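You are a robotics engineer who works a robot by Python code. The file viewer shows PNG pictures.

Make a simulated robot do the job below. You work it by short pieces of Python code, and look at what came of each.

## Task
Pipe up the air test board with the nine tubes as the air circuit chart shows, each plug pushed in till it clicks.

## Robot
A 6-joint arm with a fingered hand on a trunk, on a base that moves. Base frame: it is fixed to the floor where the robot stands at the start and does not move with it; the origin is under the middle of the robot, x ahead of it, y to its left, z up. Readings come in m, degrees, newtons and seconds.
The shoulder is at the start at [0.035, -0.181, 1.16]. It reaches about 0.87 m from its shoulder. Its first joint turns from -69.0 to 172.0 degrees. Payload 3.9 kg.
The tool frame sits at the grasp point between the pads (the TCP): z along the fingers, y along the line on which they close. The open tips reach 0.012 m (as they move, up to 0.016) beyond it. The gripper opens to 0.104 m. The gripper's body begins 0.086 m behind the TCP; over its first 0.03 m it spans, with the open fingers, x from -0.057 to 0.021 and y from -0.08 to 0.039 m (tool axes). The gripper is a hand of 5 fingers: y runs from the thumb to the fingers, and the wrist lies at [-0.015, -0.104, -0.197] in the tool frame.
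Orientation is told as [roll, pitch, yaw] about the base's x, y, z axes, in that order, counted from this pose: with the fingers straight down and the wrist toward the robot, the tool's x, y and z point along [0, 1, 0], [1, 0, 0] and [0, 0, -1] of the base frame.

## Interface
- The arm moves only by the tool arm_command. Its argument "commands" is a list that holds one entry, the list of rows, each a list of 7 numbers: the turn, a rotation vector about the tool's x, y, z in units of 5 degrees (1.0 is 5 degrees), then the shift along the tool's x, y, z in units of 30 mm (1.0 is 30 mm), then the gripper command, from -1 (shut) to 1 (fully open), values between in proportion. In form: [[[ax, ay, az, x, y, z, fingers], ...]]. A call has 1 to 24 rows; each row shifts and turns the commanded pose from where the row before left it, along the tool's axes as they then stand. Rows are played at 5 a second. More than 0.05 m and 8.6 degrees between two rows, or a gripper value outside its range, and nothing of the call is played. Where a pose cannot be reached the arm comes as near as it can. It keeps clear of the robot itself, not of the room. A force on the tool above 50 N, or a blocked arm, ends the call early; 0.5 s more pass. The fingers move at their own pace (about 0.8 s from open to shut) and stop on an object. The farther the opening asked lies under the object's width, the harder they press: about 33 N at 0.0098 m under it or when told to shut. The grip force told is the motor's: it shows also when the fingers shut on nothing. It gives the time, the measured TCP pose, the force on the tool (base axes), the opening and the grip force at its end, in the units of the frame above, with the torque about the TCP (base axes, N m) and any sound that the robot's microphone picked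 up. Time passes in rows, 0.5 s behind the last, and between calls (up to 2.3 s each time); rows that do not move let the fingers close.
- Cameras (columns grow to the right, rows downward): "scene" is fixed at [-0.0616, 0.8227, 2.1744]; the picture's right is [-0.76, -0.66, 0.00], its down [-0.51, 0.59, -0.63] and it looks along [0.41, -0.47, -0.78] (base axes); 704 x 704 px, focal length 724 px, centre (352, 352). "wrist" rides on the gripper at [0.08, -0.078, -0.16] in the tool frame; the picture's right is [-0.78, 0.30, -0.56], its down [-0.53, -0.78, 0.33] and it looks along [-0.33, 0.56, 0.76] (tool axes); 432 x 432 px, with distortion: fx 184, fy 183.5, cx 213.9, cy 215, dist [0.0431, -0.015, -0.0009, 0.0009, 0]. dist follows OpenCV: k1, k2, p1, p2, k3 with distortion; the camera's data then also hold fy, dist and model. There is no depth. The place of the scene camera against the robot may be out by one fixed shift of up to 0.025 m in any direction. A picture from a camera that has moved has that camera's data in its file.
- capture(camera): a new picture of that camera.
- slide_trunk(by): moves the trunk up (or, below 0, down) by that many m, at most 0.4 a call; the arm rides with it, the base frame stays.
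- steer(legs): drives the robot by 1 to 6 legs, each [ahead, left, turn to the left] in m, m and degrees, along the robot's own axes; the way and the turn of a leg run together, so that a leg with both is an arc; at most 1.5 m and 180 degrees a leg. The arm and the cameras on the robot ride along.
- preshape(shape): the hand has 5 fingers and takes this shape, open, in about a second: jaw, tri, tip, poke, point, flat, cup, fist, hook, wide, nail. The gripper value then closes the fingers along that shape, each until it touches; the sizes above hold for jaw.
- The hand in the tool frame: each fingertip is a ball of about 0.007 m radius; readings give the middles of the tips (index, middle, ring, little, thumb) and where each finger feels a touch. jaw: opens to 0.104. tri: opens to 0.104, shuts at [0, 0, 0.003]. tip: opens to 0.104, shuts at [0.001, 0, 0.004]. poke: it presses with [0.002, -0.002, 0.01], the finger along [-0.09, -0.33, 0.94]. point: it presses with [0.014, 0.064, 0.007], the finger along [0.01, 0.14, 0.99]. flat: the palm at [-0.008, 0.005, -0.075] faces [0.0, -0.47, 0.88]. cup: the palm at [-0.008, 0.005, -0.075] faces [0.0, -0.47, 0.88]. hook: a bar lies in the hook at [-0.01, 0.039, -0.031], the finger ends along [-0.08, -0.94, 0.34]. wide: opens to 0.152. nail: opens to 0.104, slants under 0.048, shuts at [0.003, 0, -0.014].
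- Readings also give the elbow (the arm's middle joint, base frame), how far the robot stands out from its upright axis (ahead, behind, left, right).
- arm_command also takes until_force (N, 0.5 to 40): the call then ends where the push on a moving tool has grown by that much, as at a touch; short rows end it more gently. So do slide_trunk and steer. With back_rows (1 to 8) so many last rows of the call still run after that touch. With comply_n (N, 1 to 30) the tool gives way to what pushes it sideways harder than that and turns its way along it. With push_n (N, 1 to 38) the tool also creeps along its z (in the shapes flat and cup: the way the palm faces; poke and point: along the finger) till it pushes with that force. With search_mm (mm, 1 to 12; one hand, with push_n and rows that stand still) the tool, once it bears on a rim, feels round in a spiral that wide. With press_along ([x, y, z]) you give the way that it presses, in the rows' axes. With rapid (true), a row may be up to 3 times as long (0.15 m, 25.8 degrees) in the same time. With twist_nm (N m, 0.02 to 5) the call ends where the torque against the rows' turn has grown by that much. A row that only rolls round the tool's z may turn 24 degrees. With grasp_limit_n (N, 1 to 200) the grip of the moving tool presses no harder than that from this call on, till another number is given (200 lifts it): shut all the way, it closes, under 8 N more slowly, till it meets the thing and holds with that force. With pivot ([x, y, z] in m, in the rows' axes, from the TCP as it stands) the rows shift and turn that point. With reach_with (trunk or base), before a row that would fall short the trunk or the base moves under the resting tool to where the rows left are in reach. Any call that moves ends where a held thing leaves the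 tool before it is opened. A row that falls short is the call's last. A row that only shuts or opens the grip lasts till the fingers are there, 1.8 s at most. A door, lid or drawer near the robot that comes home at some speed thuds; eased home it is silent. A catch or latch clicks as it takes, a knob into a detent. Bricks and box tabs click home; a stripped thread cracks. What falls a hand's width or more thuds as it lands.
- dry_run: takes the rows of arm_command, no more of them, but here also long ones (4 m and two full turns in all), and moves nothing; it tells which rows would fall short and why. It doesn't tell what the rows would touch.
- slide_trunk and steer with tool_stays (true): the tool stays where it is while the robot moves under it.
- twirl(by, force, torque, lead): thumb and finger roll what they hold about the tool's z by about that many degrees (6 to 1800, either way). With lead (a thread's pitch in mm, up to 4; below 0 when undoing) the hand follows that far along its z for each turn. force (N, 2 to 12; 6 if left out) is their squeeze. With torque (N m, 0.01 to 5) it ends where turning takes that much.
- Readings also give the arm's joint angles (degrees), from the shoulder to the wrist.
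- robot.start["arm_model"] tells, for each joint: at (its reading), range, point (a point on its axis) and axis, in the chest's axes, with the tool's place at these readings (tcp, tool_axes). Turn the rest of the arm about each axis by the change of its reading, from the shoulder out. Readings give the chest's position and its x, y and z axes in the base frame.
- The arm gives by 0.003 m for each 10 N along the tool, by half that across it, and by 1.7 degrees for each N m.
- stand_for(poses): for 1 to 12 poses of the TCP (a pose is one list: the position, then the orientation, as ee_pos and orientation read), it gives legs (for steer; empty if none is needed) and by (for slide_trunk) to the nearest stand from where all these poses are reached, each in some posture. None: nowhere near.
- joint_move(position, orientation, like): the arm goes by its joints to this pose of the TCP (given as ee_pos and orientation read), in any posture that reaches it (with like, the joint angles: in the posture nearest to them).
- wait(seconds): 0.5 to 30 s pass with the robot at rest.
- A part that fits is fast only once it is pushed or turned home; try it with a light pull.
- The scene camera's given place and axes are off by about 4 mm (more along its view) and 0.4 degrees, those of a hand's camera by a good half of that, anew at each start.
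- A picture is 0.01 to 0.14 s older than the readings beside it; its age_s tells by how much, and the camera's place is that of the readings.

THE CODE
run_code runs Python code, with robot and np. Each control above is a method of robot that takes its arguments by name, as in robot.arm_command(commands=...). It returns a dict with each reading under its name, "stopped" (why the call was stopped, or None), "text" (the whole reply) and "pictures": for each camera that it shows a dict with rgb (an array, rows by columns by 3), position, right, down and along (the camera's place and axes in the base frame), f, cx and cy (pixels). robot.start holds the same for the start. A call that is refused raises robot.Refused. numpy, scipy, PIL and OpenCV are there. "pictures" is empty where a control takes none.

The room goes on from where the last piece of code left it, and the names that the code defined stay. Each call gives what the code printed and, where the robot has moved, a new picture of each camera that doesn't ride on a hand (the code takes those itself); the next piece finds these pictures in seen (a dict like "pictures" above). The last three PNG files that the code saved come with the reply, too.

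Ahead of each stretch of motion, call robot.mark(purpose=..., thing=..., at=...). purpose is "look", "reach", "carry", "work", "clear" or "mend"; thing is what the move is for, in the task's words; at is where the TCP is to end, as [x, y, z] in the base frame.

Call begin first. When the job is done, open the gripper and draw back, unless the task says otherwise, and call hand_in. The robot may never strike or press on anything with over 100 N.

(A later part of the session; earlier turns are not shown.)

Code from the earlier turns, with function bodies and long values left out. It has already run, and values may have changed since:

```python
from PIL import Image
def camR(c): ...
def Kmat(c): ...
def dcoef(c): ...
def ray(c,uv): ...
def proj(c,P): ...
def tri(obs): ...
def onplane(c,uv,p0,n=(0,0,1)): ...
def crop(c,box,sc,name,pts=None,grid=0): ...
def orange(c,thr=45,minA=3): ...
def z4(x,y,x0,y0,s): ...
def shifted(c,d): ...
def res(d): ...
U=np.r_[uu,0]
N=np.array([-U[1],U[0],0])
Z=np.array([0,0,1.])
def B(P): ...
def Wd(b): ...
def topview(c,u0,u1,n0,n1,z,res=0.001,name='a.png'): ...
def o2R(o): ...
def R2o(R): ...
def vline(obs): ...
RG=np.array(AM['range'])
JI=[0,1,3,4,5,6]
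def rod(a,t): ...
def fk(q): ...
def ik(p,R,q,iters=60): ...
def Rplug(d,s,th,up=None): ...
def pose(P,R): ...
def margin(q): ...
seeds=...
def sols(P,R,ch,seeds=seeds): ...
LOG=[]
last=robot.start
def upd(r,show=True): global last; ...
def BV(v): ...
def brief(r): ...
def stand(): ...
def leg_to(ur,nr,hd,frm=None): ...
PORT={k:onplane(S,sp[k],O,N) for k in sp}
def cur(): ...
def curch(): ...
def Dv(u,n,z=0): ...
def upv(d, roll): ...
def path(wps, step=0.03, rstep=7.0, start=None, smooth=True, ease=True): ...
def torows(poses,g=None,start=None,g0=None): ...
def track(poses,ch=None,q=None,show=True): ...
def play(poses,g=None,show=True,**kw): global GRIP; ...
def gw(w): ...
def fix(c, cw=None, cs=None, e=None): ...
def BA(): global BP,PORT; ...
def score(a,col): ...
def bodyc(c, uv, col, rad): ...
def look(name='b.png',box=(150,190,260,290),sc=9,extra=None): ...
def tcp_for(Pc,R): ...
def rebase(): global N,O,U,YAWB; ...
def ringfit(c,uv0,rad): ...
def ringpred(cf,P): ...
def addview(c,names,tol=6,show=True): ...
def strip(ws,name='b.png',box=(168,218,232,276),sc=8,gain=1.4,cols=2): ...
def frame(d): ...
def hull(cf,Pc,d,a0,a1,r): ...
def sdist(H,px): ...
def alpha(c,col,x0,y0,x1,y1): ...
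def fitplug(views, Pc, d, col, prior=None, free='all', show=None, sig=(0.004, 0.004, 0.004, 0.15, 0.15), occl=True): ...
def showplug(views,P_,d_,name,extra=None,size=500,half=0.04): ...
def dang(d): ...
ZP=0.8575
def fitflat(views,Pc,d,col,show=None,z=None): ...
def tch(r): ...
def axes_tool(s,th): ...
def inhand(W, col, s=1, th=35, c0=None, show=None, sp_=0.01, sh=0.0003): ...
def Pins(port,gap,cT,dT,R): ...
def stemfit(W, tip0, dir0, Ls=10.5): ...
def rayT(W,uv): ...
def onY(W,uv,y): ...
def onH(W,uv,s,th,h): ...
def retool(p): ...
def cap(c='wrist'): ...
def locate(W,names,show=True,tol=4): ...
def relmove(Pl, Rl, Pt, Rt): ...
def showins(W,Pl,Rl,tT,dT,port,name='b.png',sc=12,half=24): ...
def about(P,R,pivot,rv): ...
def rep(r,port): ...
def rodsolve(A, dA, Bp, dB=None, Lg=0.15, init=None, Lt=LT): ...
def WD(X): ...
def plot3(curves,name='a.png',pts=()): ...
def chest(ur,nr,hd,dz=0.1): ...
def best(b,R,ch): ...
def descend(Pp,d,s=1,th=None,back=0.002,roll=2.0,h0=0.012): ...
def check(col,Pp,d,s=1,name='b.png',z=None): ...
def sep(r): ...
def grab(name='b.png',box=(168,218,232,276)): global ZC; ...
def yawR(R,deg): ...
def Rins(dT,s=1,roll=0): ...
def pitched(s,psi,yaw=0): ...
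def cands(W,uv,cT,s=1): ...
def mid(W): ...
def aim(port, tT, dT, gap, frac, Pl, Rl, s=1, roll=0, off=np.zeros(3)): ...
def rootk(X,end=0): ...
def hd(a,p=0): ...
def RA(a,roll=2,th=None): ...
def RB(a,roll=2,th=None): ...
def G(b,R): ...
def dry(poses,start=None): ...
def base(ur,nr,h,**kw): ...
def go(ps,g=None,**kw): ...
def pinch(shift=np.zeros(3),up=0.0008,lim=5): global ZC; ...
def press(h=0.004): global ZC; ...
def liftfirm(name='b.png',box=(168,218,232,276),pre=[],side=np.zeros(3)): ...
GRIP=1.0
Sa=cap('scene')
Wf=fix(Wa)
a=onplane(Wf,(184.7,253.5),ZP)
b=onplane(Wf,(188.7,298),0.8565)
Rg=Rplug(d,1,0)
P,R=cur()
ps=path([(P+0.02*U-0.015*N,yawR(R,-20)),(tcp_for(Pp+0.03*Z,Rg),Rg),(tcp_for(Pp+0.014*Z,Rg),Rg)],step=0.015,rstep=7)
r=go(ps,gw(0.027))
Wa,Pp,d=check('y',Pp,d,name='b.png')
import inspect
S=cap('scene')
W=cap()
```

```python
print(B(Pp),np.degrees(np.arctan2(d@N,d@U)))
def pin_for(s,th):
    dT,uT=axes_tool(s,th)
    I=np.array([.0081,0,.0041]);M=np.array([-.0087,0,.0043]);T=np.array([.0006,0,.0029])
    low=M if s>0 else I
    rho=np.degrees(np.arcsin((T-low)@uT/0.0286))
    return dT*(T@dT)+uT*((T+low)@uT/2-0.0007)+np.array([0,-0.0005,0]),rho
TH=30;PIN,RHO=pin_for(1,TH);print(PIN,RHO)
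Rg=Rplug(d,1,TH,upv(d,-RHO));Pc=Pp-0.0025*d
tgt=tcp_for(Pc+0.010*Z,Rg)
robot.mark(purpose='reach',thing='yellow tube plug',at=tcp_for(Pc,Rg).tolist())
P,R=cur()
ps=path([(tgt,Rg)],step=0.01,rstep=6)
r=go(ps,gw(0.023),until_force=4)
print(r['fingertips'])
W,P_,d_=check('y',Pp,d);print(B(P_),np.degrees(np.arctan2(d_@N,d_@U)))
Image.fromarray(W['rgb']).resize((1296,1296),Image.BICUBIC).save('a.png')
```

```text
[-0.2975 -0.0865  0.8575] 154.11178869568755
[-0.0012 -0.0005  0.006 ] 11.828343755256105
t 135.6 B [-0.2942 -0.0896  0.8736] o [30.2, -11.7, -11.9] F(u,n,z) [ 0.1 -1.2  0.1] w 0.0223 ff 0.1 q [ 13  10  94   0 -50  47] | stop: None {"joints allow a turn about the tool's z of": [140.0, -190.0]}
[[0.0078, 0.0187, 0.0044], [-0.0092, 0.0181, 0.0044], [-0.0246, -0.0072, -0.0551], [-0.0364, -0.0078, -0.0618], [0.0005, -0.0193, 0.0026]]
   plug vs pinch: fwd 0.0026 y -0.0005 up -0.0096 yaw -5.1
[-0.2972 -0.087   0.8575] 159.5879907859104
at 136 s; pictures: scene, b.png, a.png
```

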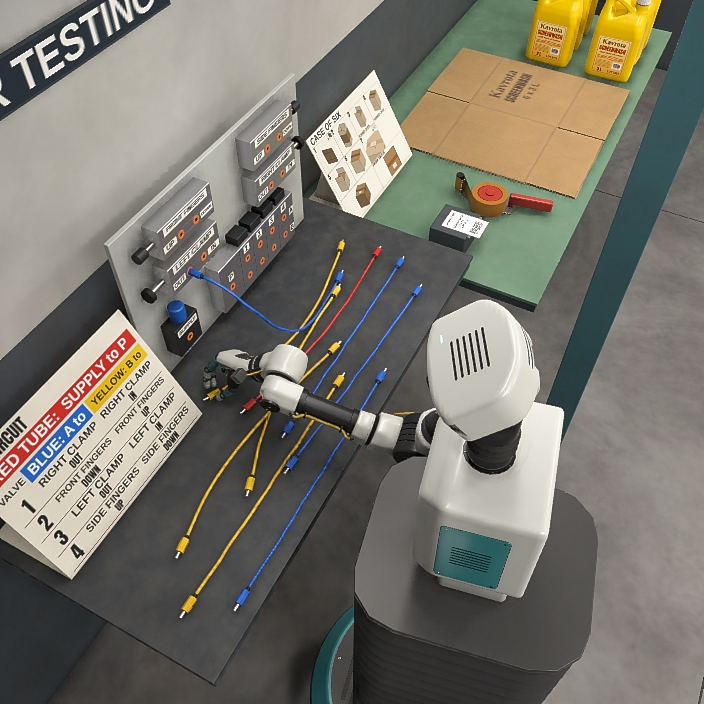

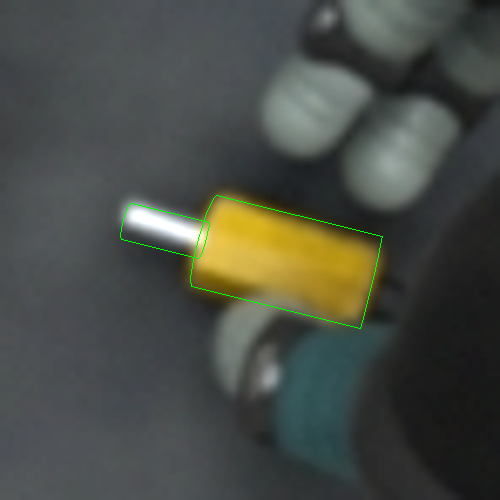

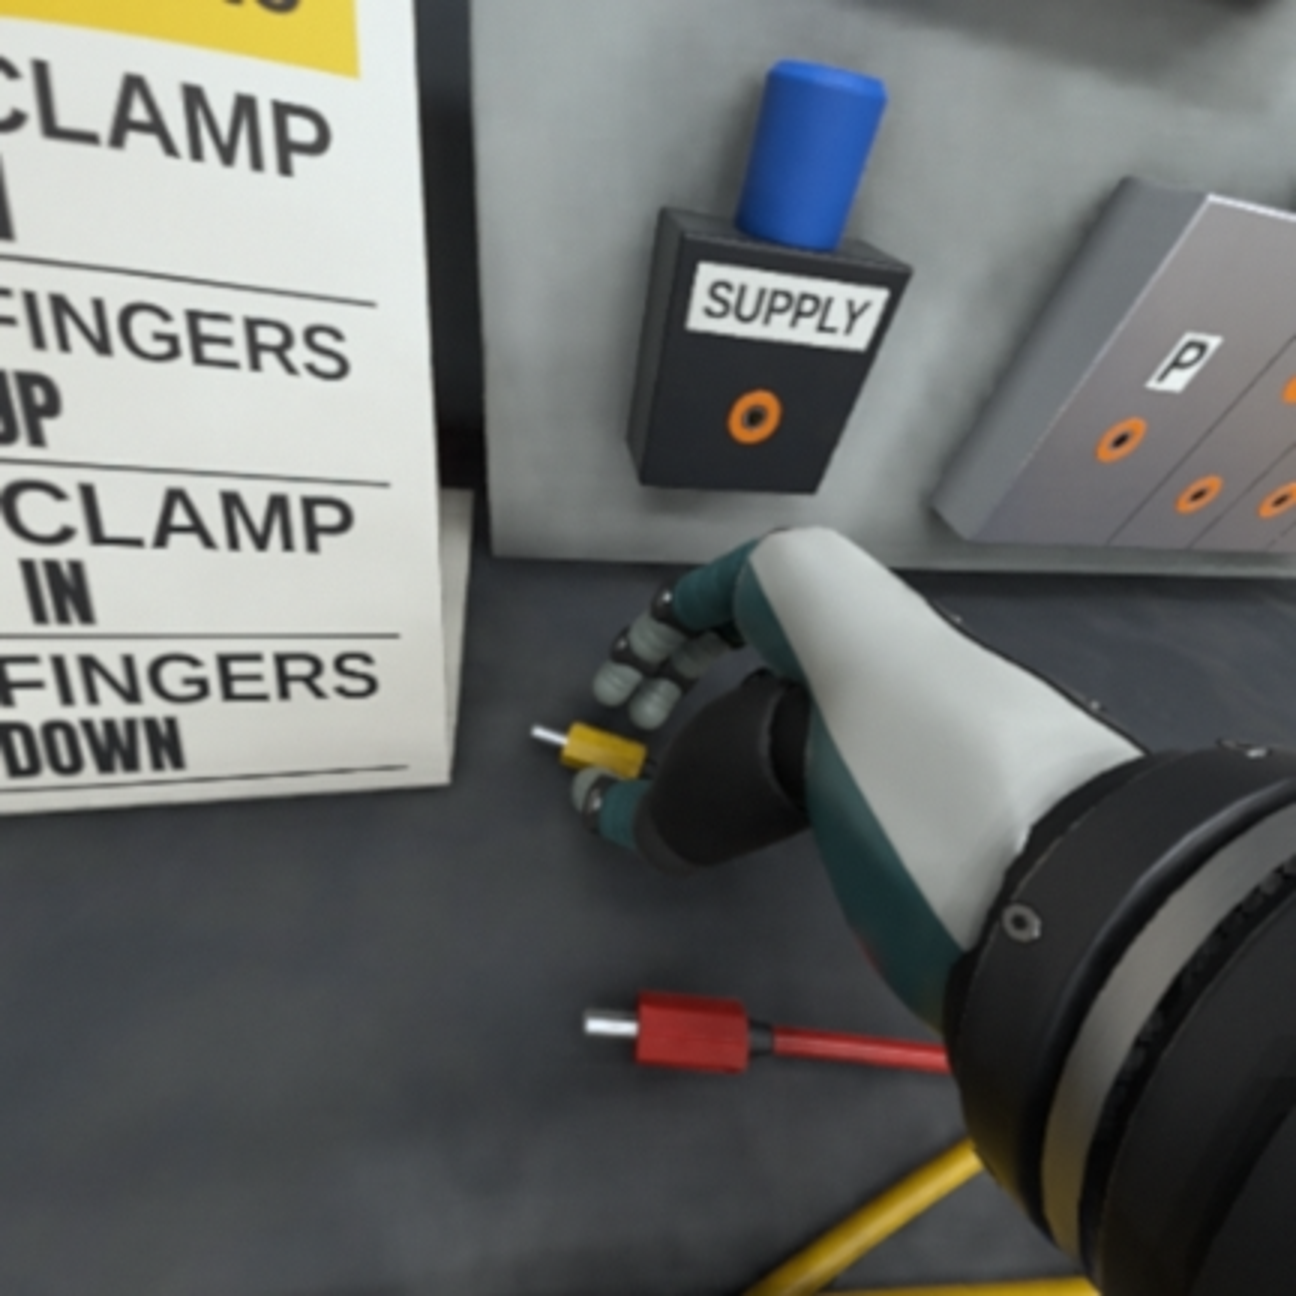

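```python
Pp=(Pp+P_)/2;d=hd(157.5)
Rg=Rplug(d,1,TH,upv(d,-RHO));Pc=Pp-0.0025*d
ps=path([(tcp_for(Pc+0.004*Z,Rg),Rg),(tcp_for(Pc-0.004*Z,Rg),Rg)],step=0.006,rstep=4,ease=False,smooth=False)
r=play(ps,GRIP,until_force=2.0)
def tipsB(r=None):
    r=last if r is None else r
    return [np.round(B(np.array(r['ee_pos'])+o2R(r['orientation'])@np.array(r['fingertips'][i])),4) for i in (0,1,4)]
print(tipsB(),r.get('touch'))
W0=look()
```

```text
t 136.8 B [-0.2932 -0.0884  0.8668] o [30.0, -12.1, -9.3] F(u,n,z) [0.3 0.3 0.4] w 0.0234 ff 0.1 q [ 13  11  93   4 -48  44] | stop: stopped in row 3: the force on the tool changed by as much as was asked; the commanded pose now lies on the row's line, as far along as the tool got {'touch': [None, None, None, None, [-0.0064, -0.0211, 0.0116]], "joints allow a turn about the tool's z of": [150.0, -140.0], 'stopped in row 3': "the force on the tool changed by as much as was asked; the commanded pose now lies on the row's line, as far along as the tool got"}
[array([-0.2943, -0.0681,  0.8708]), array([-0.2803, -0.0728,  0.8624]), array([-0.3021, -0.1047,  0.8608])] [None, None, None, None, [-0.0064, -0.0211, 0.0116]]
at 137 s; pictures: scene, b.png
```

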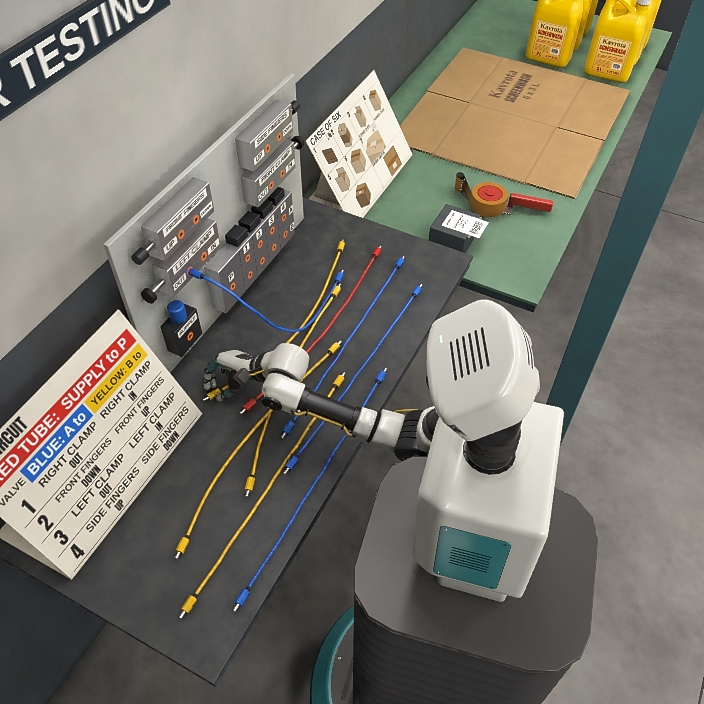

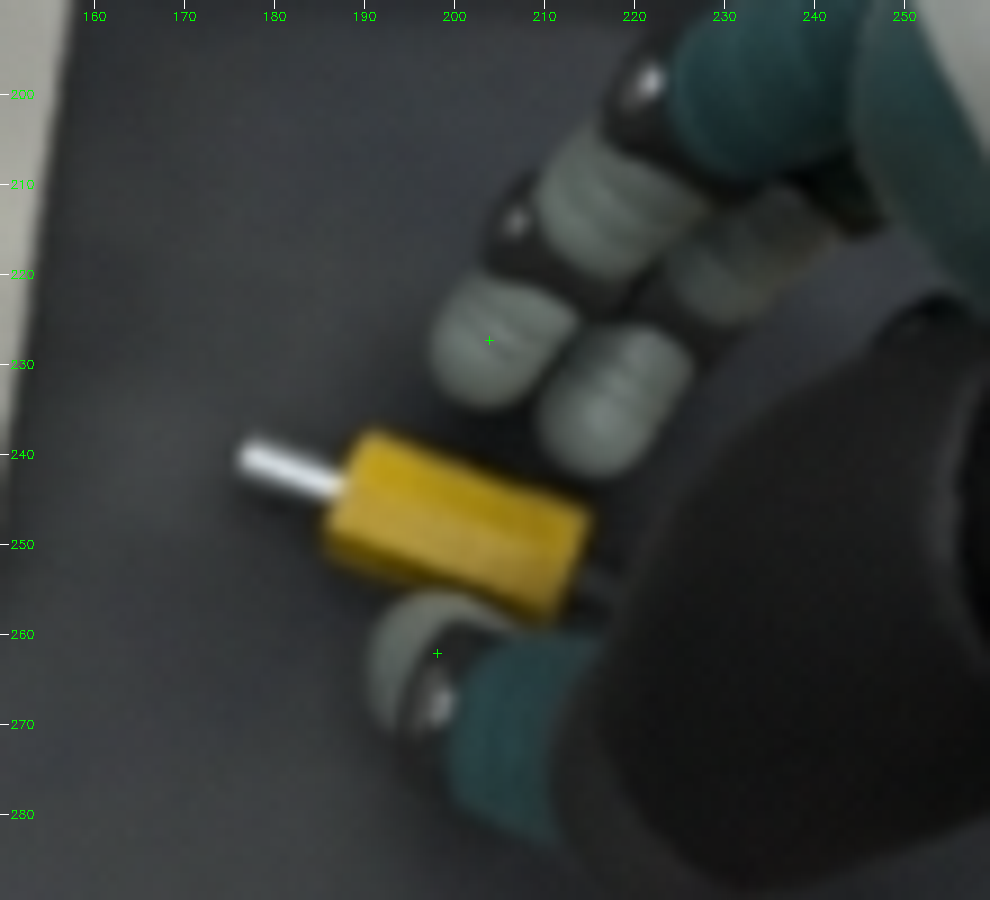

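```python
for r_ in LOG:
    t=r_.get('touch')
    if t and any(t):
        P=np.array(r_['ee_pos']);R=o2R(r_['orientation'])
        s_='t%.0f %s w%.4f ff%.0f F%s '%(r_['clock'],r_['shape'],r_['grip_width'],r_['finger_force'],np.round(BV(r_['wrist_force'])).astype(int))
        for i,q in enumerate(t):
            if q:
                tp=np.array(r_['fingertips'][i]);s_+='| f%d tip%s d%s zc%.4f '%(i,np.round(tp*1000,1),np.round((np.array(q)-tp)*1000,1),(P+R@np.array(q))[2])
        print(s_)
```

```text
t17 tip w0.0301 ff0 F[0 1 2] | f4 tip[  0.5 -23.    2.7] d[-5.5 -2.8  7.4] zc0.8513 
t19 tip w0.0125 ff33 F[0 1 9] | f0 tip[2.5 8.1 2.5] d[-2.9 -2.3  3.3] zc0.8618 | f4 tip[  1.3 -10.6   0.9] d[-1.8  4.6  1.8] zc0.8636 
t23 tip w0.0227 ff0 F[0 0 0] | f4 tip[  0.1 -19.9   3.4] d[-5.2 -1.8  8.6] zc0.8492 
t24 tip w0.0124 ff6 F[0 1 3] | f0 tip[ 0.2 11.5  4.3] d[-0.7 -2.5  3.4] zc0.8559 | f4 tip[ -0.2 -13.    2.2] d[0.9 5.3 0.9] zc0.8615 
t26 tip w0.0126 ff4 F[0 0 0] | f0 tip[ 0.2 11.5  4.3] d[ 0.3 -5.  -0.2] zc0.8873 | f4 tip[  0.5 -14.6   3.1] d[-0.9  6.5 -0.2] zc0.8889 
t27 tip w0.0118 ff8 F[1 0 0] | f0 tip[ 0.2 11.5  4.3] d[ 0.9 -3.8  0.3] zc0.9069 | f4 tip[  0.3 -12.9   2.6] d[-0.7  5.6  0.2] zc0.9086 
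t35 tip w0.0251 ff0 F[ 0 -1  2] | f0 tip[-0.1 19.7  4.5] d[-5.5  1.4  6.1] zc0.8507 
t36 tip w0.0058 ff3 F[0 0 0] | f0 tip[1.5 5.8 2.8] d[  0.    4.2 -17. ] zc0.8748 | f4 tip[-0.1 -7.4  2.1] d[ 2.   0.7 -9.7] zc0.8704 
t37 tip w0.0058 ff3 F[1 0 0] | f0 tip[1.5 5.8 2.8] d[  0.2   4.1 -17.5] zc0.8907 | f4 tip[-0.1 -7.4  2.1] d[  1.1   2.4 -10.5] zc0.8860 
t38 tip w0.0038 ff14 F[-1  0  0] | f0 tip[1.6 4.4 2.9] d[  0.5   7.1 -22. ] zc0.8945 | f4 tip[ 0.4 -5.2  0.8] d[  0.8  -2.3 -20.9] zc0.8962 
t40 tip w0.0007 ff15 F[ 0 -1  0] | f0 tip[2.4 3.  3.4] d[  0.5   4.5 -24.4] zc0.8967 | f4 tip[-5.  -3.2  1.3] d[  3.7  -2.8 -24.7] zc0.8977 
t42 tip w0.0005 ff14 F[0 1 0] | f0 tip[2.  2.6 2.7] d[  0.6   5.1 -23.6] zc0.8841 | f4 tip[-5.  -3.2  1.3] d[  4.   -2.9 -24.1] zc0.8841 
t45 tip w0.0282 ff0 F[ 0 -1  0] | f0 tip[-0.4 21.6  4. ] d[-4.4  0.8  7.3] zc0.8496 
t46 tip w0.0120 ff6 F[0 0 1] | f0 tip[ 1.5 12.   4. ] d[-1.7 -4.6  1. ] zc0.8577 | f4 tip[ -0.3 -13.3   2.1] d[0.2 5.5 0.7] zc0.8600 
t47 tip w0.0120 ff6 F[ 0 -1  0] | f0 tip[ 1.5 12.   4. ] d[-0.9 -5.4 -0.1] zc0.8698 | f4 tip[ -0.3 -13.3   2.1] d[0.3 5.  0.9] zc0.8707 
t48 tip w0.0111 ff14 F[0 0 0] | f0 tip[ 1.5 12.   4. ] d[-0.6 -4.   0. ] zc0.8699 | f4 tip[  1.7 -12.9   2.4] d[0.  6.  0.9] zc0.8714 
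t49 tip w0.0114 ff14 F[ 1  0 -1] | f0 tip[ 0.7 11.8  3.9] d[ 0.1 -4.7 -0.1] zc0.8699 | f4 tip[  0.2 -13.1   2.5] d[1.  5.1 0.6] zc0.8712 
t50 tip w0.0090 ff33 F[ 0  1 -1] | f0 tip[ 0.7 11.8  3.9] d[ 0.2 -3.1  0.6] zc0.8694 | f4 tip[  1.2 -10.9   2.5] d[ 0.5  4.  -0.2] zc0.8721 
t51 tip w0.0090 ff34 F[0 0 0] | f0 tip[ 0.7 11.8  3.9] d[ 0.6 -3.7 -0.3] zc0.8703 | f4 tip[  1.2 -10.9   2.5] d[-0.4  4.6 -1.5] zc0.8726 
t53 tip w0.0089 ff34 F[-1 -1  0] | f0 tip[ 0.7 11.8  3.9] d[ 0.6 -3.6  0.6] zc0.9038 | f4 tip[  1.2 -10.9   2.5] d[-0.4  3.3  0.1] zc0.9054 
t55 tip w0.0089 ff33 F[0 0 0] | f0 tip[ 0.7 11.8  3.9] d[ 0.3 -3.8  0.3] zc0.9458 | f4 tip[  0.1 -10.6   2.4] d[ 1.1  4.1 -0.7] zc0.9481 
t60 tip w0.0092 ff34 F[0 1 0] | f0 tip[ 0.7 11.8  3.9] d[ 0.4 -3.8 -0.7] zc1.1123 | f4 tip[  0.8 -11.3   2. ] d[0.3 4.1 0.3] zc1.1130 
t62 tip w0.0092 ff33 F[-1 -1  0] | f0 tip[ 0.7 11.8  3.9] d[-0.1 -3.5 -0.5] zc1.1109 | f4 tip[  2.6 -12.1   1.7] d[1.  5.  1.5] zc1.1126 
t64 tip w0.0090 ff33 F[-1  0 -1] | f0 tip[ 0.7 11.8  3.9] d[ 0.5 -3.6 -0.7] zc1.1094 | f4 tip[  1.4 -11.1   1.5] d[-0.5  4.4  1.4] zc1.1095 
t66 tip w0.0106 ff33 F[ 1 -7  1] | f0 tip[ 1.3 12.6  3.2] d[ 0.  -3.5  0.1] zc1.1110 | f4 tip[-4.1 -7.7  0.6] d[1.2 4.5 0.6] zc1.1107 
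t66 tip w0.0106 ff33 F[ 1 -6 -1] | f0 tip[ 1.3 12.6  3.2] d[-0.2 -1.8  0.1] zc1.1106 | f4 tip[-1.9 -9.1  0.9] d[1.2 5.5 0.9] zc1.1111 
t68 tip w0.0101 ff34 F[ 1 -7  0] | f0 tip[ 1.3 12.6  3.2] d[ 0.2 -2.1 -0.5] zc1.1134 | f4 tip[-1.9 -9.5  2.3] d[ 1.9  5.2 -0.2] zc1.1132 
t70 tip w0.0103 ff33 F[  0 -11   1] | f0 tip[ 1.3 12.6  3.2] d[ 0.3 -2.  -1.1] zc1.1127 | f4 tip[-0.6 -8.3  2.5] d[ 0.8  4.1 -1.1] zc1.1127 
t72 tip w0.0104 ff34 F[ -1 -13   0] | f0 tip[ 1.3 12.6  3.2] d[-0.4 -2.8 -0.3] zc1.1117 | f4 tip[ 2.2 -8.7  2. ] d[0.2 5.5 0. ] zc1.1133 
t73 tip w0.0104 ff33 F[0 5 2] | f0 tip[ 1.3 12.6  3.2] d[-0.2 -2.5 -0.5] zc1.1112 | f4 tip[ 4.7 -9.1  1.5] d[-0.6  4.6  0. ] zc1.1137 
t82 tip w0.0270 ff0 F[ 0 -1  2] | f0 tip[ 0.  20.5  4.8] d[-4.7  2.8  5.9] zc0.8503 
t84 tip w0.0090 ff3 F[1 0 1] | f0 tip[ 0.7 11.7  3.8] d[-0.2 -4.8  0.2] zc0.8589 | f4 tip[  0.2 -13.9   3.8] d[ 0.1  5.3 -0.1] zc0.8595 
t85 tip w0.0087 ff3 F[1 0 0] | f0 tip[ 0.7 11.7  3.8] d[ 0.4 -4.7  0. ] zc0.8710 | f4 tip[  0.2 -13.9   3.8] d[ 0.   6.  -1.2] zc0.8716 
t86 tip w0.0085 ff14 F[1 0 0] | f0 tip[ 1.  10.5  4.7] d[ 0.3 -3.7 -0.4] zc0.8708 | f4 tip[ -0.1 -12.3   3. ] d[0.1 5.2 0.2] zc0.8711 
t86 tip w0.0085 ff15 F[0 0 1] | f0 tip[ 1.  10.5  4.7] d[-0.1 -3.4 -0.7] zc0.8708 | f4 tip[ -0.1 -12.3   3. ] d[-0.5  6.   0.2] zc0.8707 
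t89 tip w0.0085 ff15 F[ 0 -1  0] | f0 tip[ 1.  10.5  4.7] d[-0.5 -3.6 -0.8] zc1.0175 | f4 tip[ -0.1 -12.3   3. ] d[-0.2  5.7  0.3] zc1.0178 
t94 tip w0.0071 ff14 F[0 1 0] | f0 tip[ 6.5 10.4  4.3] d[-3.1 -4.  -0.5] zc1.1132 | f4 tip[ -1.7 -11.7   3.3] d[1.2 3.2 1.2] zc1.1099 
t108 tip w0.0298 ff0 F[ 1 -1  1] | f0 tip[-0.5 21.7  4.3] d[-4.9  0.2  7.2] zc0.8490 
t111 tip w0.0101 ff6 F[0 0 2] | f0 tip[ 1.2 10.8  4.5] d[-1.  -4.7 -0.8] zc0.8596 | f4 tip[ -0.6 -13.6   3. ] d[-0.8  5.8  0.8] zc0.8589 
t114 tip w0.0256 ff0 F[0 0 2] | f0 tip[-0.3 19.5  3.4] d[-3.9  1.8  7.2] zc0.8521 
t116 tip w0.0122 ff5 F[-1  1  0] | f0 tip[ 1.4 13.3  3.9] d[-0.3 -5.2  0.2] zc0.8608 | f4 tip[  0.2 -13.3   3.4] d[ 0.3  6.2 -0.5] zc0.8615 
t116 tip w0.0108 ff5 F[1 1 4] | f0 tip[ 1.4 13.3  3.9] d[-2.5 -3.6  2. ] zc0.8563 | f4 tip[  0.5 -13.    2.4] d[-0.2  5.3  1.9] zc0.8588 
t117 tip w0.0107 ff5 F[0 0 1] | f0 tip[ 1.4 13.3  3.9] d[ 0.6 -5.8  0. ] zc0.8720 | f4 tip[ -0.4 -12.7   3.6] d[ 0.3  5.6 -0.4] zc0.8715 
t118 tip w0.0090 ff32 F[0 0 1] | f0 tip[ 1.8 11.8  4.3] d[-1.  -3.2 -1.3] zc0.8717 | f4 tip[-3.3 -9.5  1.6] d[1.1 4.  0.3] zc0.8708 
t120 tip w0.0086 ff33 F[0 0 0] | f0 tip[ 1.7 13.5  4.2] d[-1.  -4.4 -0.1] zc0.8964 | f4 tip[  0.2 -10.4   1.6] d[-0.4  5.2  0.9] zc0.8972 
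t137 tri w0.0234 ff0 F[0 0 0] | f4 tip[  0.5 -19.3   2.6] d[-6.9 -1.8  9. ] zc0.8494
at 137 s; pictures: none, as the robot has not moved
```

```python
RHO=9.0
P,R=cur();pivot=P+R@np.array([0,-0.017,0.006])
P2,R2=about(P,R,pivot,d*2.8)
P2=P2-0.0005*Z
def tch(r):
    print('   tips',[np.round(np.array(r['fingertips'][i])*1000,1).tolist() for i in (0,1,4)],'touch',[None if not (r.get('touch') and r['touch'][i]) else np.round((np.array(r['touch'][i])-r['fingertips'][i])*1000,1).tolist() for i in (0,1,4)])
r=play([(P2,R2)]*2,[GRIP,-1],grasp_limit_n=5);tch(r);print(tipsB())
W1=cap();strip([W0,W1],'b.png')
```

```text
t 138.0 B [-0.2946 -0.0881  0.8663] o [29.8, -9.3, -8.8] F(u,n,z) [-1.   1.2  0.8] w 0.0092 ff 4.6 q [ 14  12  92   7 -51  43] | stop: None {'touch': [[0.007, 0.0035, 0.0066], None, None, None, [-0.0004, -0.0107, 0.0059]], "joints allow a turn about the tool's z of": [150.0, -130.0]}
   tips [[8.8, 7.1, 5.6], [-9.2, 11.8, 3.8], [0.7, -16.9, 3.2]] touch [[-1.8, -3.6, 1.0], None, [-1.1, 6.2, 2.7]]
[array([-0.3015, -0.0775,  0.867 ]), array([-0.284 , -0.0785,  0.8604]), array([-0.3029, -0.1023,  0.8612])]
at 138 s; pictures: scene, b.png
```

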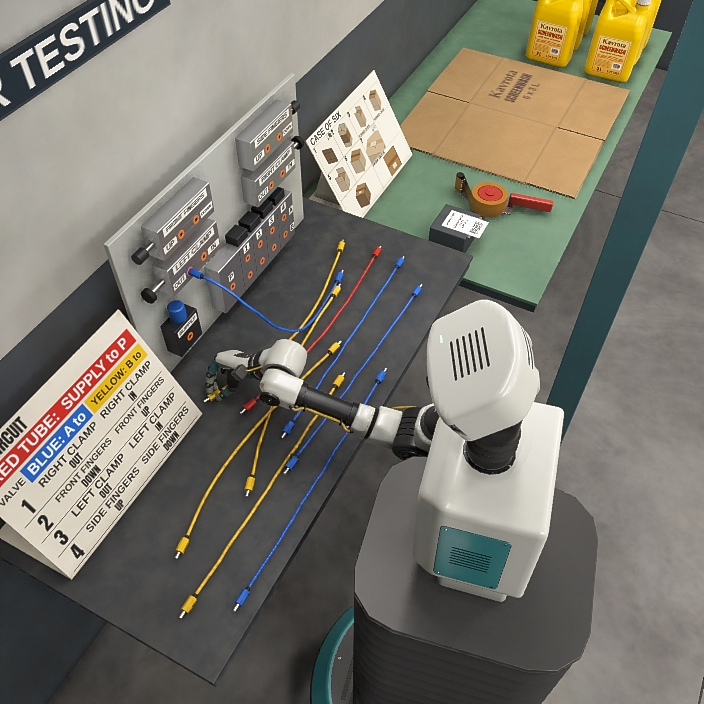

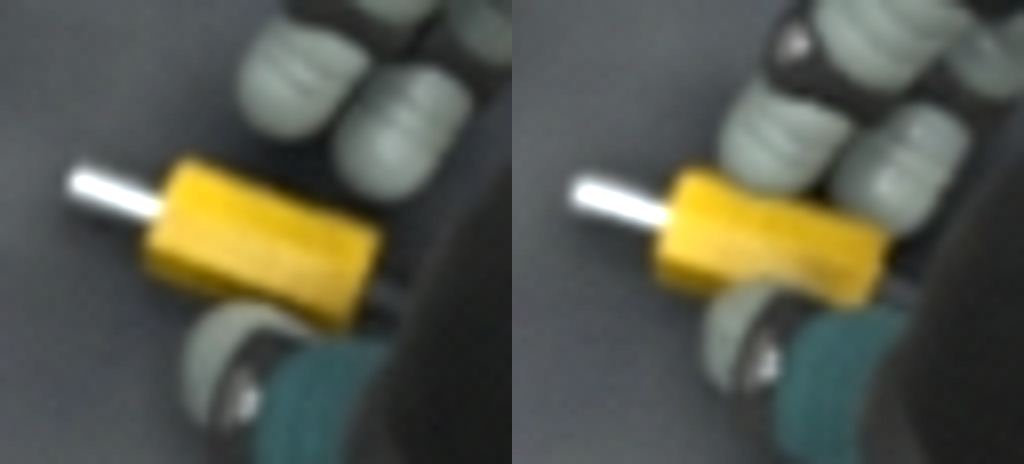

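```python
P,R=cur()
r=play([(P,R)]*2,-1,grasp_limit_n=14);tch(r);print(tipsB())
W2=cap();strip([W1,W2],'b.png')
```

```text
t 139.0 B [-0.2946 -0.0883  0.8662] o [29.8, -9.3, -8.8] F(u,n,z) [-0.6 -0.7  1.1] w 0.0076 ff 9.8 q [ 14  12  92   7 -51  43] | stop: None {'mean force': [-0.12, 0.06, 0.87], 'touch': [[0.0064, 0.0034, 0.0061], [-0.0085, 0.006, 0.0028], None, None, [0.0002, -0.008, 0.0036]], "joints allow a turn about the tool's z of": [150.0, -130.0]}
   tips [[8.1, 7.6, 3.6], [-9.3, 9.8, 4.3], [1.6, -12.3, 2.7]] touch [[-1.7, -4.2, 2.5], [0.8, -3.8, -1.5], [-1.4, 4.3, 0.9]]
[array([-0.3   , -0.0781,  0.8683]), array([-0.2849, -0.0804,  0.8595]), array([-0.3017, -0.0982,  0.8627])]
at 139 s; pictures: scene, b.png
```

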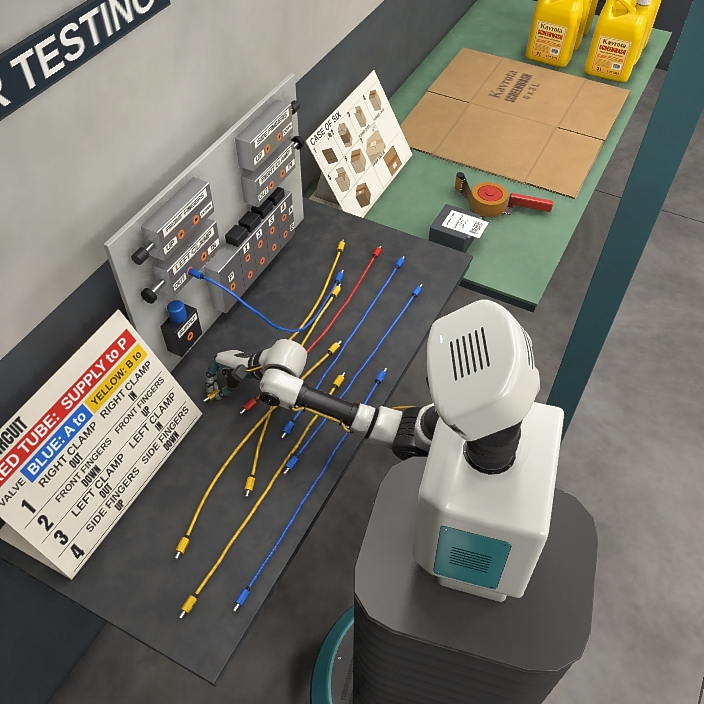

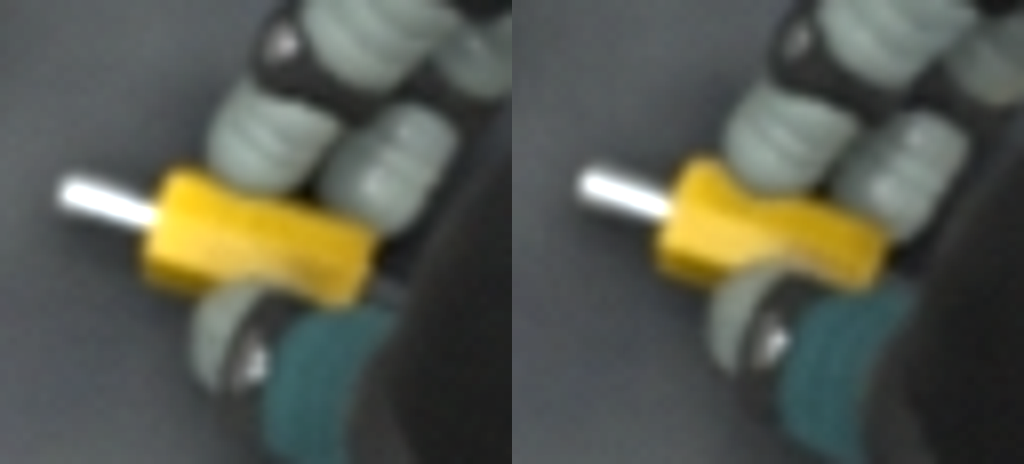

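```python
P,R=cur()
robot.mark(purpose='carry',thing='yellow tube plug',at=(PORT['LC_IN']-0.05*N).tolist())
r=play([(P+h*Z,R) for h in (0.004,0.009,0.015)],-1);tch(r);W3=cap()
if all(r.get('touch',[None]*5)[i] for i in (0,4)) and r['grip_width']>0.005:
    P,R=cur();r=play([(P,R)]*2,-1,grasp_limit_n=200);tch(r)
W4=cap();strip([W2,W3,W4],'b.png',cols=3,sc=7)
```

```text
t 139.9 B [-0.294  -0.0883  0.8798] o [29.7, -9.3, -8.8] F(u,n,z) [-0.1 -0.4 -0.3] w 0.0073 ff 9.4 q [ 15  12  94   7 -54  44] | stop: None {'touch': [[0.0078, 0.004, 0.006], [-0.0085, 0.0058, 0.0033], None, None, [0.0001, -0.0087, 0.004]], "joints allow a turn about the tool's z of": [150.0, -130.0]}
   tips [[8.3, 6.8, 3.6], [-9.3, 9.8, 4.3], [1.6, -12.3, 2.7]] touch [[-0.5, -2.8, 2.4], [0.8, -4.0, -1.0], [-1.5, 3.6, 1.3]]
t 141.0 B [-0.2938 -0.0885  0.8794] o [29.8, -9.3, -8.8] F(u,n,z) [ 1.   0.4 -0.3] w 0.0 ff 25.5 q [ 15  12  94   7 -54  44] | stop: stopped in row 2: the held thing left the tool; the commanded pose is now the measured one {'mean force': [-0.05, -0.16, -0.24], "joints allow a turn about the tool's z of": [160.0, -130.0], 'stopped in row 2': 'the held thing left the tool; the commanded pose is now the measured one'}
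   tips [[9.7, 3.3, 5.6], [-8.9, 3.2, 4.0], [1.2, -4.9, 3.6]] touch [None, None, None]
at 141 s; pictures: scene, b.png
```

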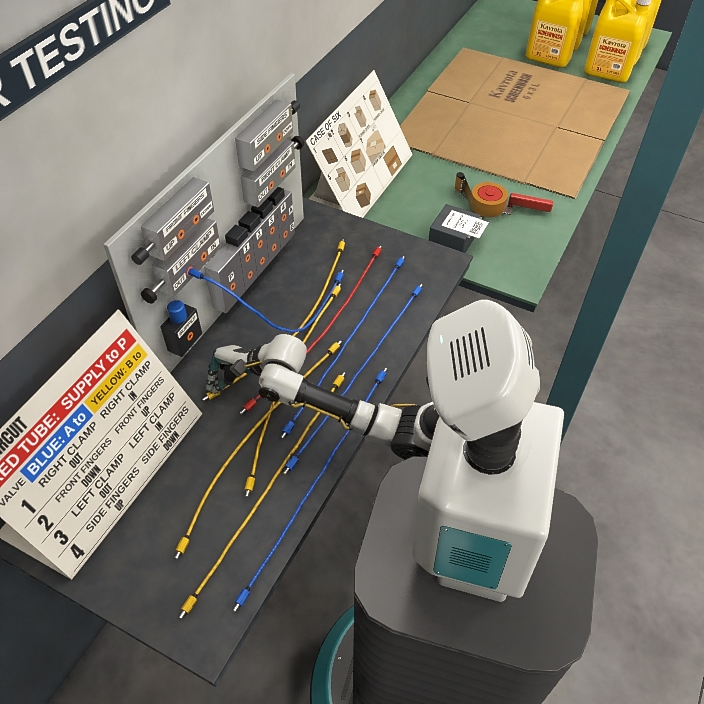

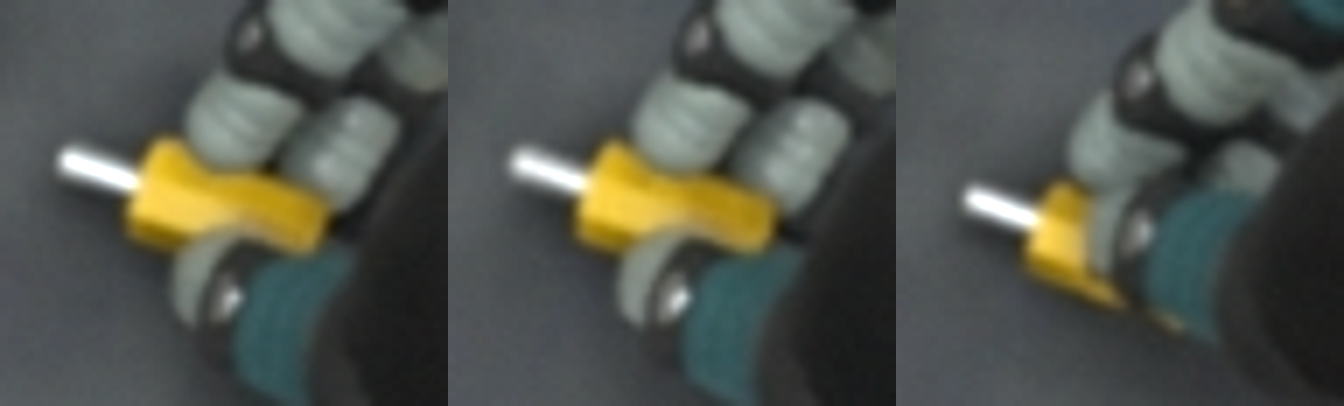

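```python
print(RG,JI)
print(seeds)
import time
t0=time.time()
sd=[[q1,q2,0,80,q5,q6,q7] for q1 in (20,) for q2 in (20,140) for q5 in (-90,0,90) for q6 in (-60,60) for q7 in (-120,0,120)]
for st in [(-.3,-.72,-30),(-.1,-.72,0),(.05,-.72,20)]:
  for dz in (0.0,0.18):
    ch=chest(*st,dz=dz)
    for hdg in (0,25,50):
        R=Rplug(hd(hdg),1,20,upv(hd(hdg),-5))
        so=sols(Wd([.15,-.2,.865]),R,ch,sd)
        print(st,dz,hdg,[(int(margin(q)),np.round(q[JI]).astype(int).tolist()) for q in so])
print(time.time()-t0)
```

```text
[[ -66.  170.]
 [ -23.  147.]
 [   0.    0.]
 [   2.  144.]
 [-164.  164.]
 [-115.  115.]
 [-172.  172.]] [0, 1, 3, 4, 5, 6]
[[20, 20, 0, 80, 0, -50, 0], [20, 20, 0, 80, 90, 50, 0], [20, 20, 0, 80, -90, 50, 0], [20, 20, 0, 80, 90, -50, 90], [20, 20, 0, 80, -90, -50, -90], [20, 20, 0, 80, 0, 50, 120], [20, 20, 0, 80, 0, 50, -120]]
(-0.3, -0.72, -30) 0.0 0 []
(-0.3, -0.72, -30) 0.0 25 []
(-0.3, -0.72, -30) 0.0 50 [(9, [65, -13, 37, 128, 97, -71])]
(-0.3, -0.72, -30) 0.18 0 []
(-0.3, -0.72, -30) 0.18 25 []
(-0.3, -0.72, -30) 0.18 50 []
(-0.1, -0.72, 0) 0.0 0 []
(-0.1, -0.72, 0) 0.0 25 []
(-0.1, -0.72, 0) 0.0 50 []
(-0.1, -0.72, 0) 0.18 0 []
(-0.1, -0.72, 0) 0.18 25 []
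(-0.1, -0.72, 0) 0.18 50 [(11, [38, -12, 37, -50, -98, 148]), (8, [36, -3, 59, 133, 106, -51])]
(0.05, -0.72, 20) 0.0 0 []
(0.05, -0.72, 20) 0.0 25 []
(0.05, -0.72, 20) 0.0 50 []
(0.05, -0.72, 20) 0.18 0 []
(0.05, -0.72, 20) 0.18 25 []
(0.05, -0.72, 20) 0.18 50 [(3, [33, -9, 48, -42, -112, 158])]
9.139407873153687
at 141 s; pictures: none, as the robot has not moved
```

```python
robot.mark(purpose='mend',thing='yellow tube plug',at=(Pp+0.004*Z).tolist())
TH=0;PIN=np.array([0.0,-0.0005,0.004])
Rg=Rplug(d,1,0,upv(d,2));Pc=Pp-0.002*d
ps=path([(tcp_for(Pc+0.014*Z,Rg),Rg)],step=0.01,rstep=7)
r=go(ps,gw(0.025),until_force=4)
W,P_,d_=check('y',Pp,d);print(B(P_),np.degrees(np.arctan2(d_@N,d_@U)))
```

```text
t 142.7 B [-0.2953 -0.0868  0.876 ] o [0.1, 2.0, -8.9] F(u,n,z) [0.9 0.5 0.3] w 0.025 ff 0.1 q [ 32   2  78 -18 -78  32] | stop: None {"joints allow a turn about the tool's z of": [80.0, -110.0]}
   plug vs pinch: fwd 0.0006 y 0.0013 up -0.0161 yaw 2.6
[-0.2963 -0.0869  0.8575] 154.81254998906502
at 143 s; pictures: scene, b.png
```

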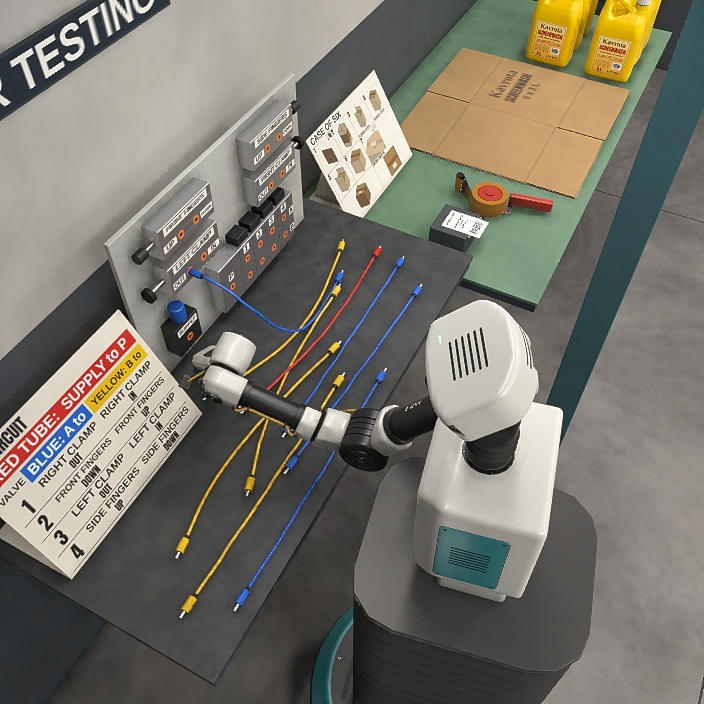

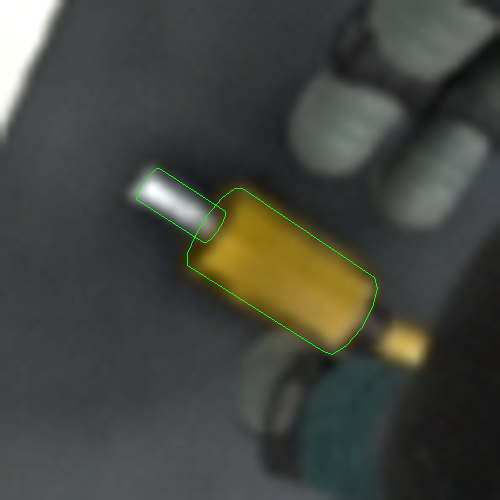

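```python
Pp=(Pp+P_)/2;d=hd(156)
Rg=Rplug(d,1,0,upv(d,2));Pc=Pp-0.0015*d
ps=path([(tcp_for(Pc+0.004*Z,Rg),Rg),(tcp_for(Pc-0.004*Z,Rg),Rg)],step=0.006,rstep=4,ease=False,smooth=False)
r=play(ps,GRIP,until_force=2.0,show=False);print(B(r['ee_pos']),r['stopped'] is not None,BV(r['wrist_force']));tch(r);print(tipsB())
W0=cap()
P,R=cur()
r=play([(P+0.0003*Z,R)]*2,[GRIP,-1],grasp_limit_n=5,show=False);print(B(r['ee_pos']),r['grip_width'],r['finger_force'],BV(r['wrist_force']));tch(r);print(tipsB())
W1=cap();strip([W0,W1],'b.png',gain=1.7)
```

```text
[-0.2952 -0.0855  0.8636] True [-0.0952 -0.3885  0.8   ]
   tips [[8.3, 20.1, 3.6], [-8.9, 20.1, 4.2], [0.0, -20.0, 2.8]] touch [[-0.4, 0.5, 8.7], None, None]
[array([-0.2947, -0.0639,  0.8593]), array([-0.279 , -0.0708,  0.8587]), array([-0.3033, -0.1038,  0.8615])]
[-0.2955 -0.0866  0.8625] 0.0111 5.0 [-0.9475  0.3351 -0.1   ]
   tips [[9.0, 12.6, 3.7], [-8.6, 13.4, 4.0], [-0.6, -13.4, 3.1]] touch [[-0.6, -1.7, 1.5], [-0.5, -5.9, 0.1], [0.6, 5.3, 0.8]]
[array([-0.2987, -0.0716,  0.8583]), array([-0.2823, -0.078 ,  0.858 ]), array([-0.3004, -0.0992,  0.8599])]
at 145 s; pictures: scene, b.png
```

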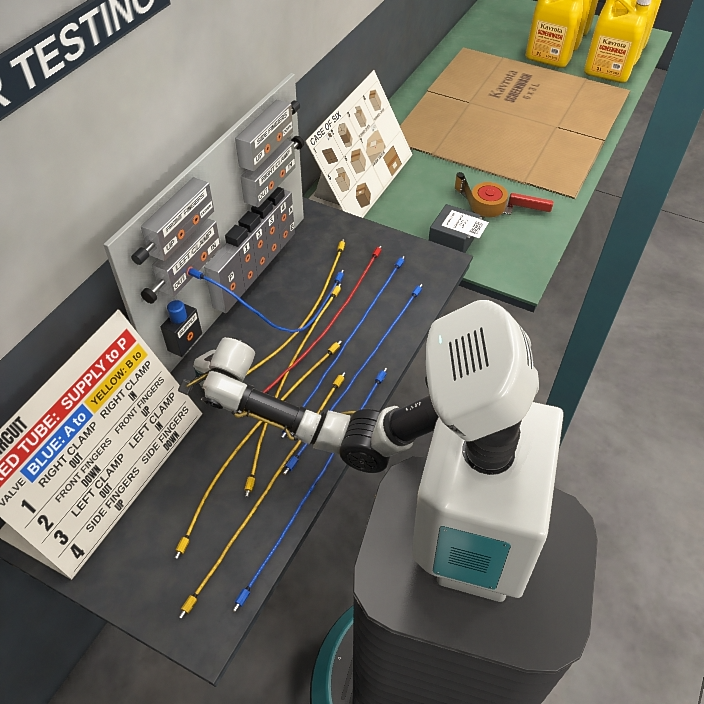

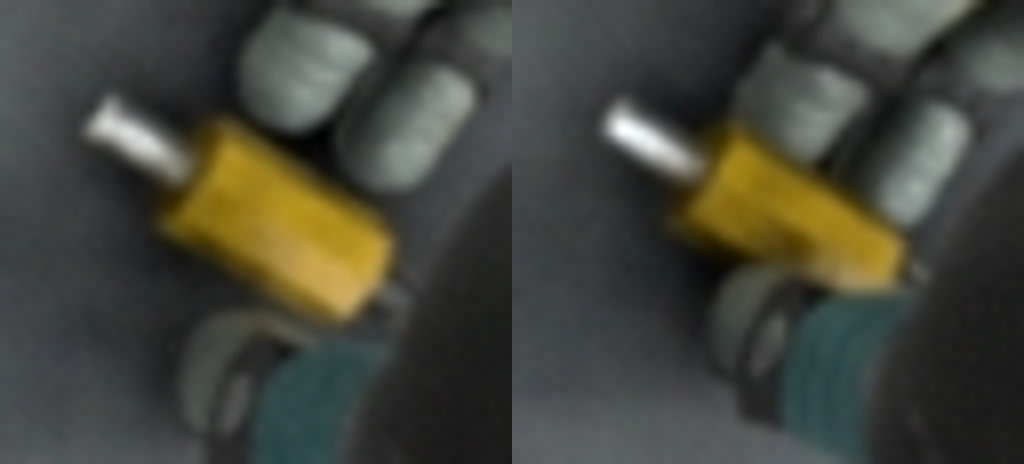

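```python
robot.mark(purpose='work',thing='yellow tube plug',at=(Pp+0.012*Z).tolist())
P0,R0=cur();PV=np.array([0,0,0.004]);piv0=P0+R0@PV
def tiltpose(phi,s=1,roll=2,extra=0.0005):
    R=Rplug(d,s,phi,upv(d,roll*s));c=piv0+Z*(0.0087*np.sin(np.radians(phi))+extra);return c-R@PV,R
ps=[tiltpose(a) for a in (4,10,17,24,30)]
r=go(ps,-1,until_force=6);tch(r);print(tipsB())
W2=cap();S2=cap('scene')
P,R=cur();P_,d_=fitplug([W2,S2],P+R@PV+0.0015*d,d,'y',show='a.png',sig=(0.003,0.003,0.003,0.4,0.4))
def inhand(P_,d_,W,s=1):
    c=W['R'].T@(P_-W['tcp']);dT=W['R'].T@d_
    print('   in hand c',np.round(c*1000,1),'theta %.1f yaw %.1f world pitch %.1f'%(np.degrees(np.arctan2(dT[2],s*dT[0])),np.degrees(np.arcsin(dT[1])),np.degrees(np.arcsin(d_[2]))));return c,dT
inhand(P_,d_,W2)
strip([W1,W2],'b.png',gain=1.5)
```

```text
Traceback (most recent call last):
  File "code87", line 7, in <module>
    r=go(ps,-1,until_force=6);tch(r);print(tipsB())
  File "code64", line 5, in go
    return play(ps,g,**kw)
  File "code11", line 52, in play
    r=upd(robot.arm_command(commands=[rows],**kw),show);GRIP=gs[i:i+m][-1]
          ~~~~~~~~~~~~~~~~~^^^^^^^^^^^^^^^^^^^^^^
Refused: row 1 steps farther than a row can; nothing moved
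at 145 s; pictures: scene
```

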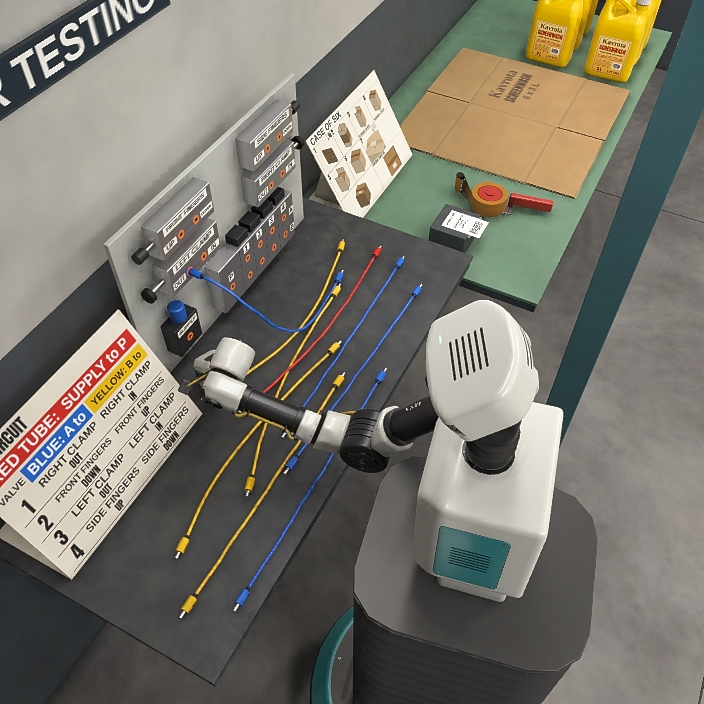

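```python
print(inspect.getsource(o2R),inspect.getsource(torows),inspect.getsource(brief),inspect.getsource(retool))
import types
used=set()
for k,v in list(globals().items()):
    if isinstance(v,types.FunctionType) and v.__globals__ is globals():
        def names(co):
            import dis
            s={i.argval for i in dis.get_instructions(co) if i.opname=='LOAD_GLOBAL'}
            for c in co.co_consts:
                if isinstance(c,types.CodeType): s|=names(c)
            return s
        used|=names(v.__code__)
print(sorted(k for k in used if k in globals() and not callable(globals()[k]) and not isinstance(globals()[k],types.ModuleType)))
```

```text
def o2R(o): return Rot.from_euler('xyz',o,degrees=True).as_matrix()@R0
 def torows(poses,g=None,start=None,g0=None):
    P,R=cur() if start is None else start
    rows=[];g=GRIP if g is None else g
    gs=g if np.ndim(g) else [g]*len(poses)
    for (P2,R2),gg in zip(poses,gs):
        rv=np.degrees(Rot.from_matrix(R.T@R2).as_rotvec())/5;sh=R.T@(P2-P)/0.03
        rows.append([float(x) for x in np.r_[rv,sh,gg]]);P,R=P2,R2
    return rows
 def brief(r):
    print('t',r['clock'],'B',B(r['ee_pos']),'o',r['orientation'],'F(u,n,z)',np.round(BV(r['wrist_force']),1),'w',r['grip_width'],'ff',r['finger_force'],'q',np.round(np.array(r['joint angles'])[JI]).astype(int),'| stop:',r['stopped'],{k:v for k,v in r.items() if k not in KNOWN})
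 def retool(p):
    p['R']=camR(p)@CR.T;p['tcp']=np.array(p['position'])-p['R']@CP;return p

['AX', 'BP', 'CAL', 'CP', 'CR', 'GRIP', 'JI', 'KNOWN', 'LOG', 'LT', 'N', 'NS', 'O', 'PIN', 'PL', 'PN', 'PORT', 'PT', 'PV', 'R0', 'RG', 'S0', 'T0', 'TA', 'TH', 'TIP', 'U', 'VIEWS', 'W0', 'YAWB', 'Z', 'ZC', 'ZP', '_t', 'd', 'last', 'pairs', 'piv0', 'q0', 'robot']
at 145 s; pictures: none, as the robot has not moved
```

```python
R0=np.array([[0,1,0],[1,0,0],[0,0,-1]],float)
Pa,Ra=cur();piv0=Pa+Ra@PV;print(B(piv0))
ps=[tiltpose(a) for a in (4,10,17,24,30)]
r=go(ps,-1,until_force=6);tch(r);print(tipsB())
W2=cap();S2=cap('scene')
P,R=cur();P_,d_=fitplug([W2,S2],P+R@PV+0.0015*d,d,'y',show='a.png',sig=(0.003,0.003,0.003,0.4,0.4))
def inhand(P_,d_,W,s=1):
    c=W['R'].T@(P_-W['tcp']);dT=W['R'].T@d_
    print('   in hand c',np.round(c*1000,1),'theta %.1f yaw %.1f world pitch %.1f'%(np.degrees(np.arctan2(dT[2],s*dT[0])),np.degrees(np.arcsin(dT[1])),np.degrees(np.arcsin(d_[2]))));return c,dT
inhand(P_,d_,W2)
strip([W1,W2],'b.png',gain=1.5)
```

```text
[-0.2955 -0.0868  0.8585]
t 146.9 B [-0.2935 -0.0863  0.8689] o [30.3, 2.2, -10.3] F(u,n,z) [ 0.  -0.7  0. ] w 0.0099 ff 4.7 q [ 20  14  90  14 -64  46] | stop: None {'touch': [[0.0069, 0.0058, 0.0059], [-0.0077, 0.0078, 0.003], None, None, [-0.0008, -0.0062, 0.0031]], "joints allow a turn about the tool's z of": [110.0, -100.0]}
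   tips [[9.0, 11.0, 2.3], [-8.8, 12.4, 3.8], [0.2, -11.1, 3.4]] touch [[-2.1, -5.2, 3.6], [1.1, -4.6, -0.8], [-1.0, 4.9, -0.3]]
[array([-0.2972, -0.0725,  0.871 ]), array([-0.2834, -0.0776,  0.8607]), array([-0.2998, -0.0957,  0.8665])]
   in hand c [-1.3  3.4 13.4] theta -8.1 yaw -25.1 world pitch 35.0
at 147 s; pictures: scene, a.png, b.png
```

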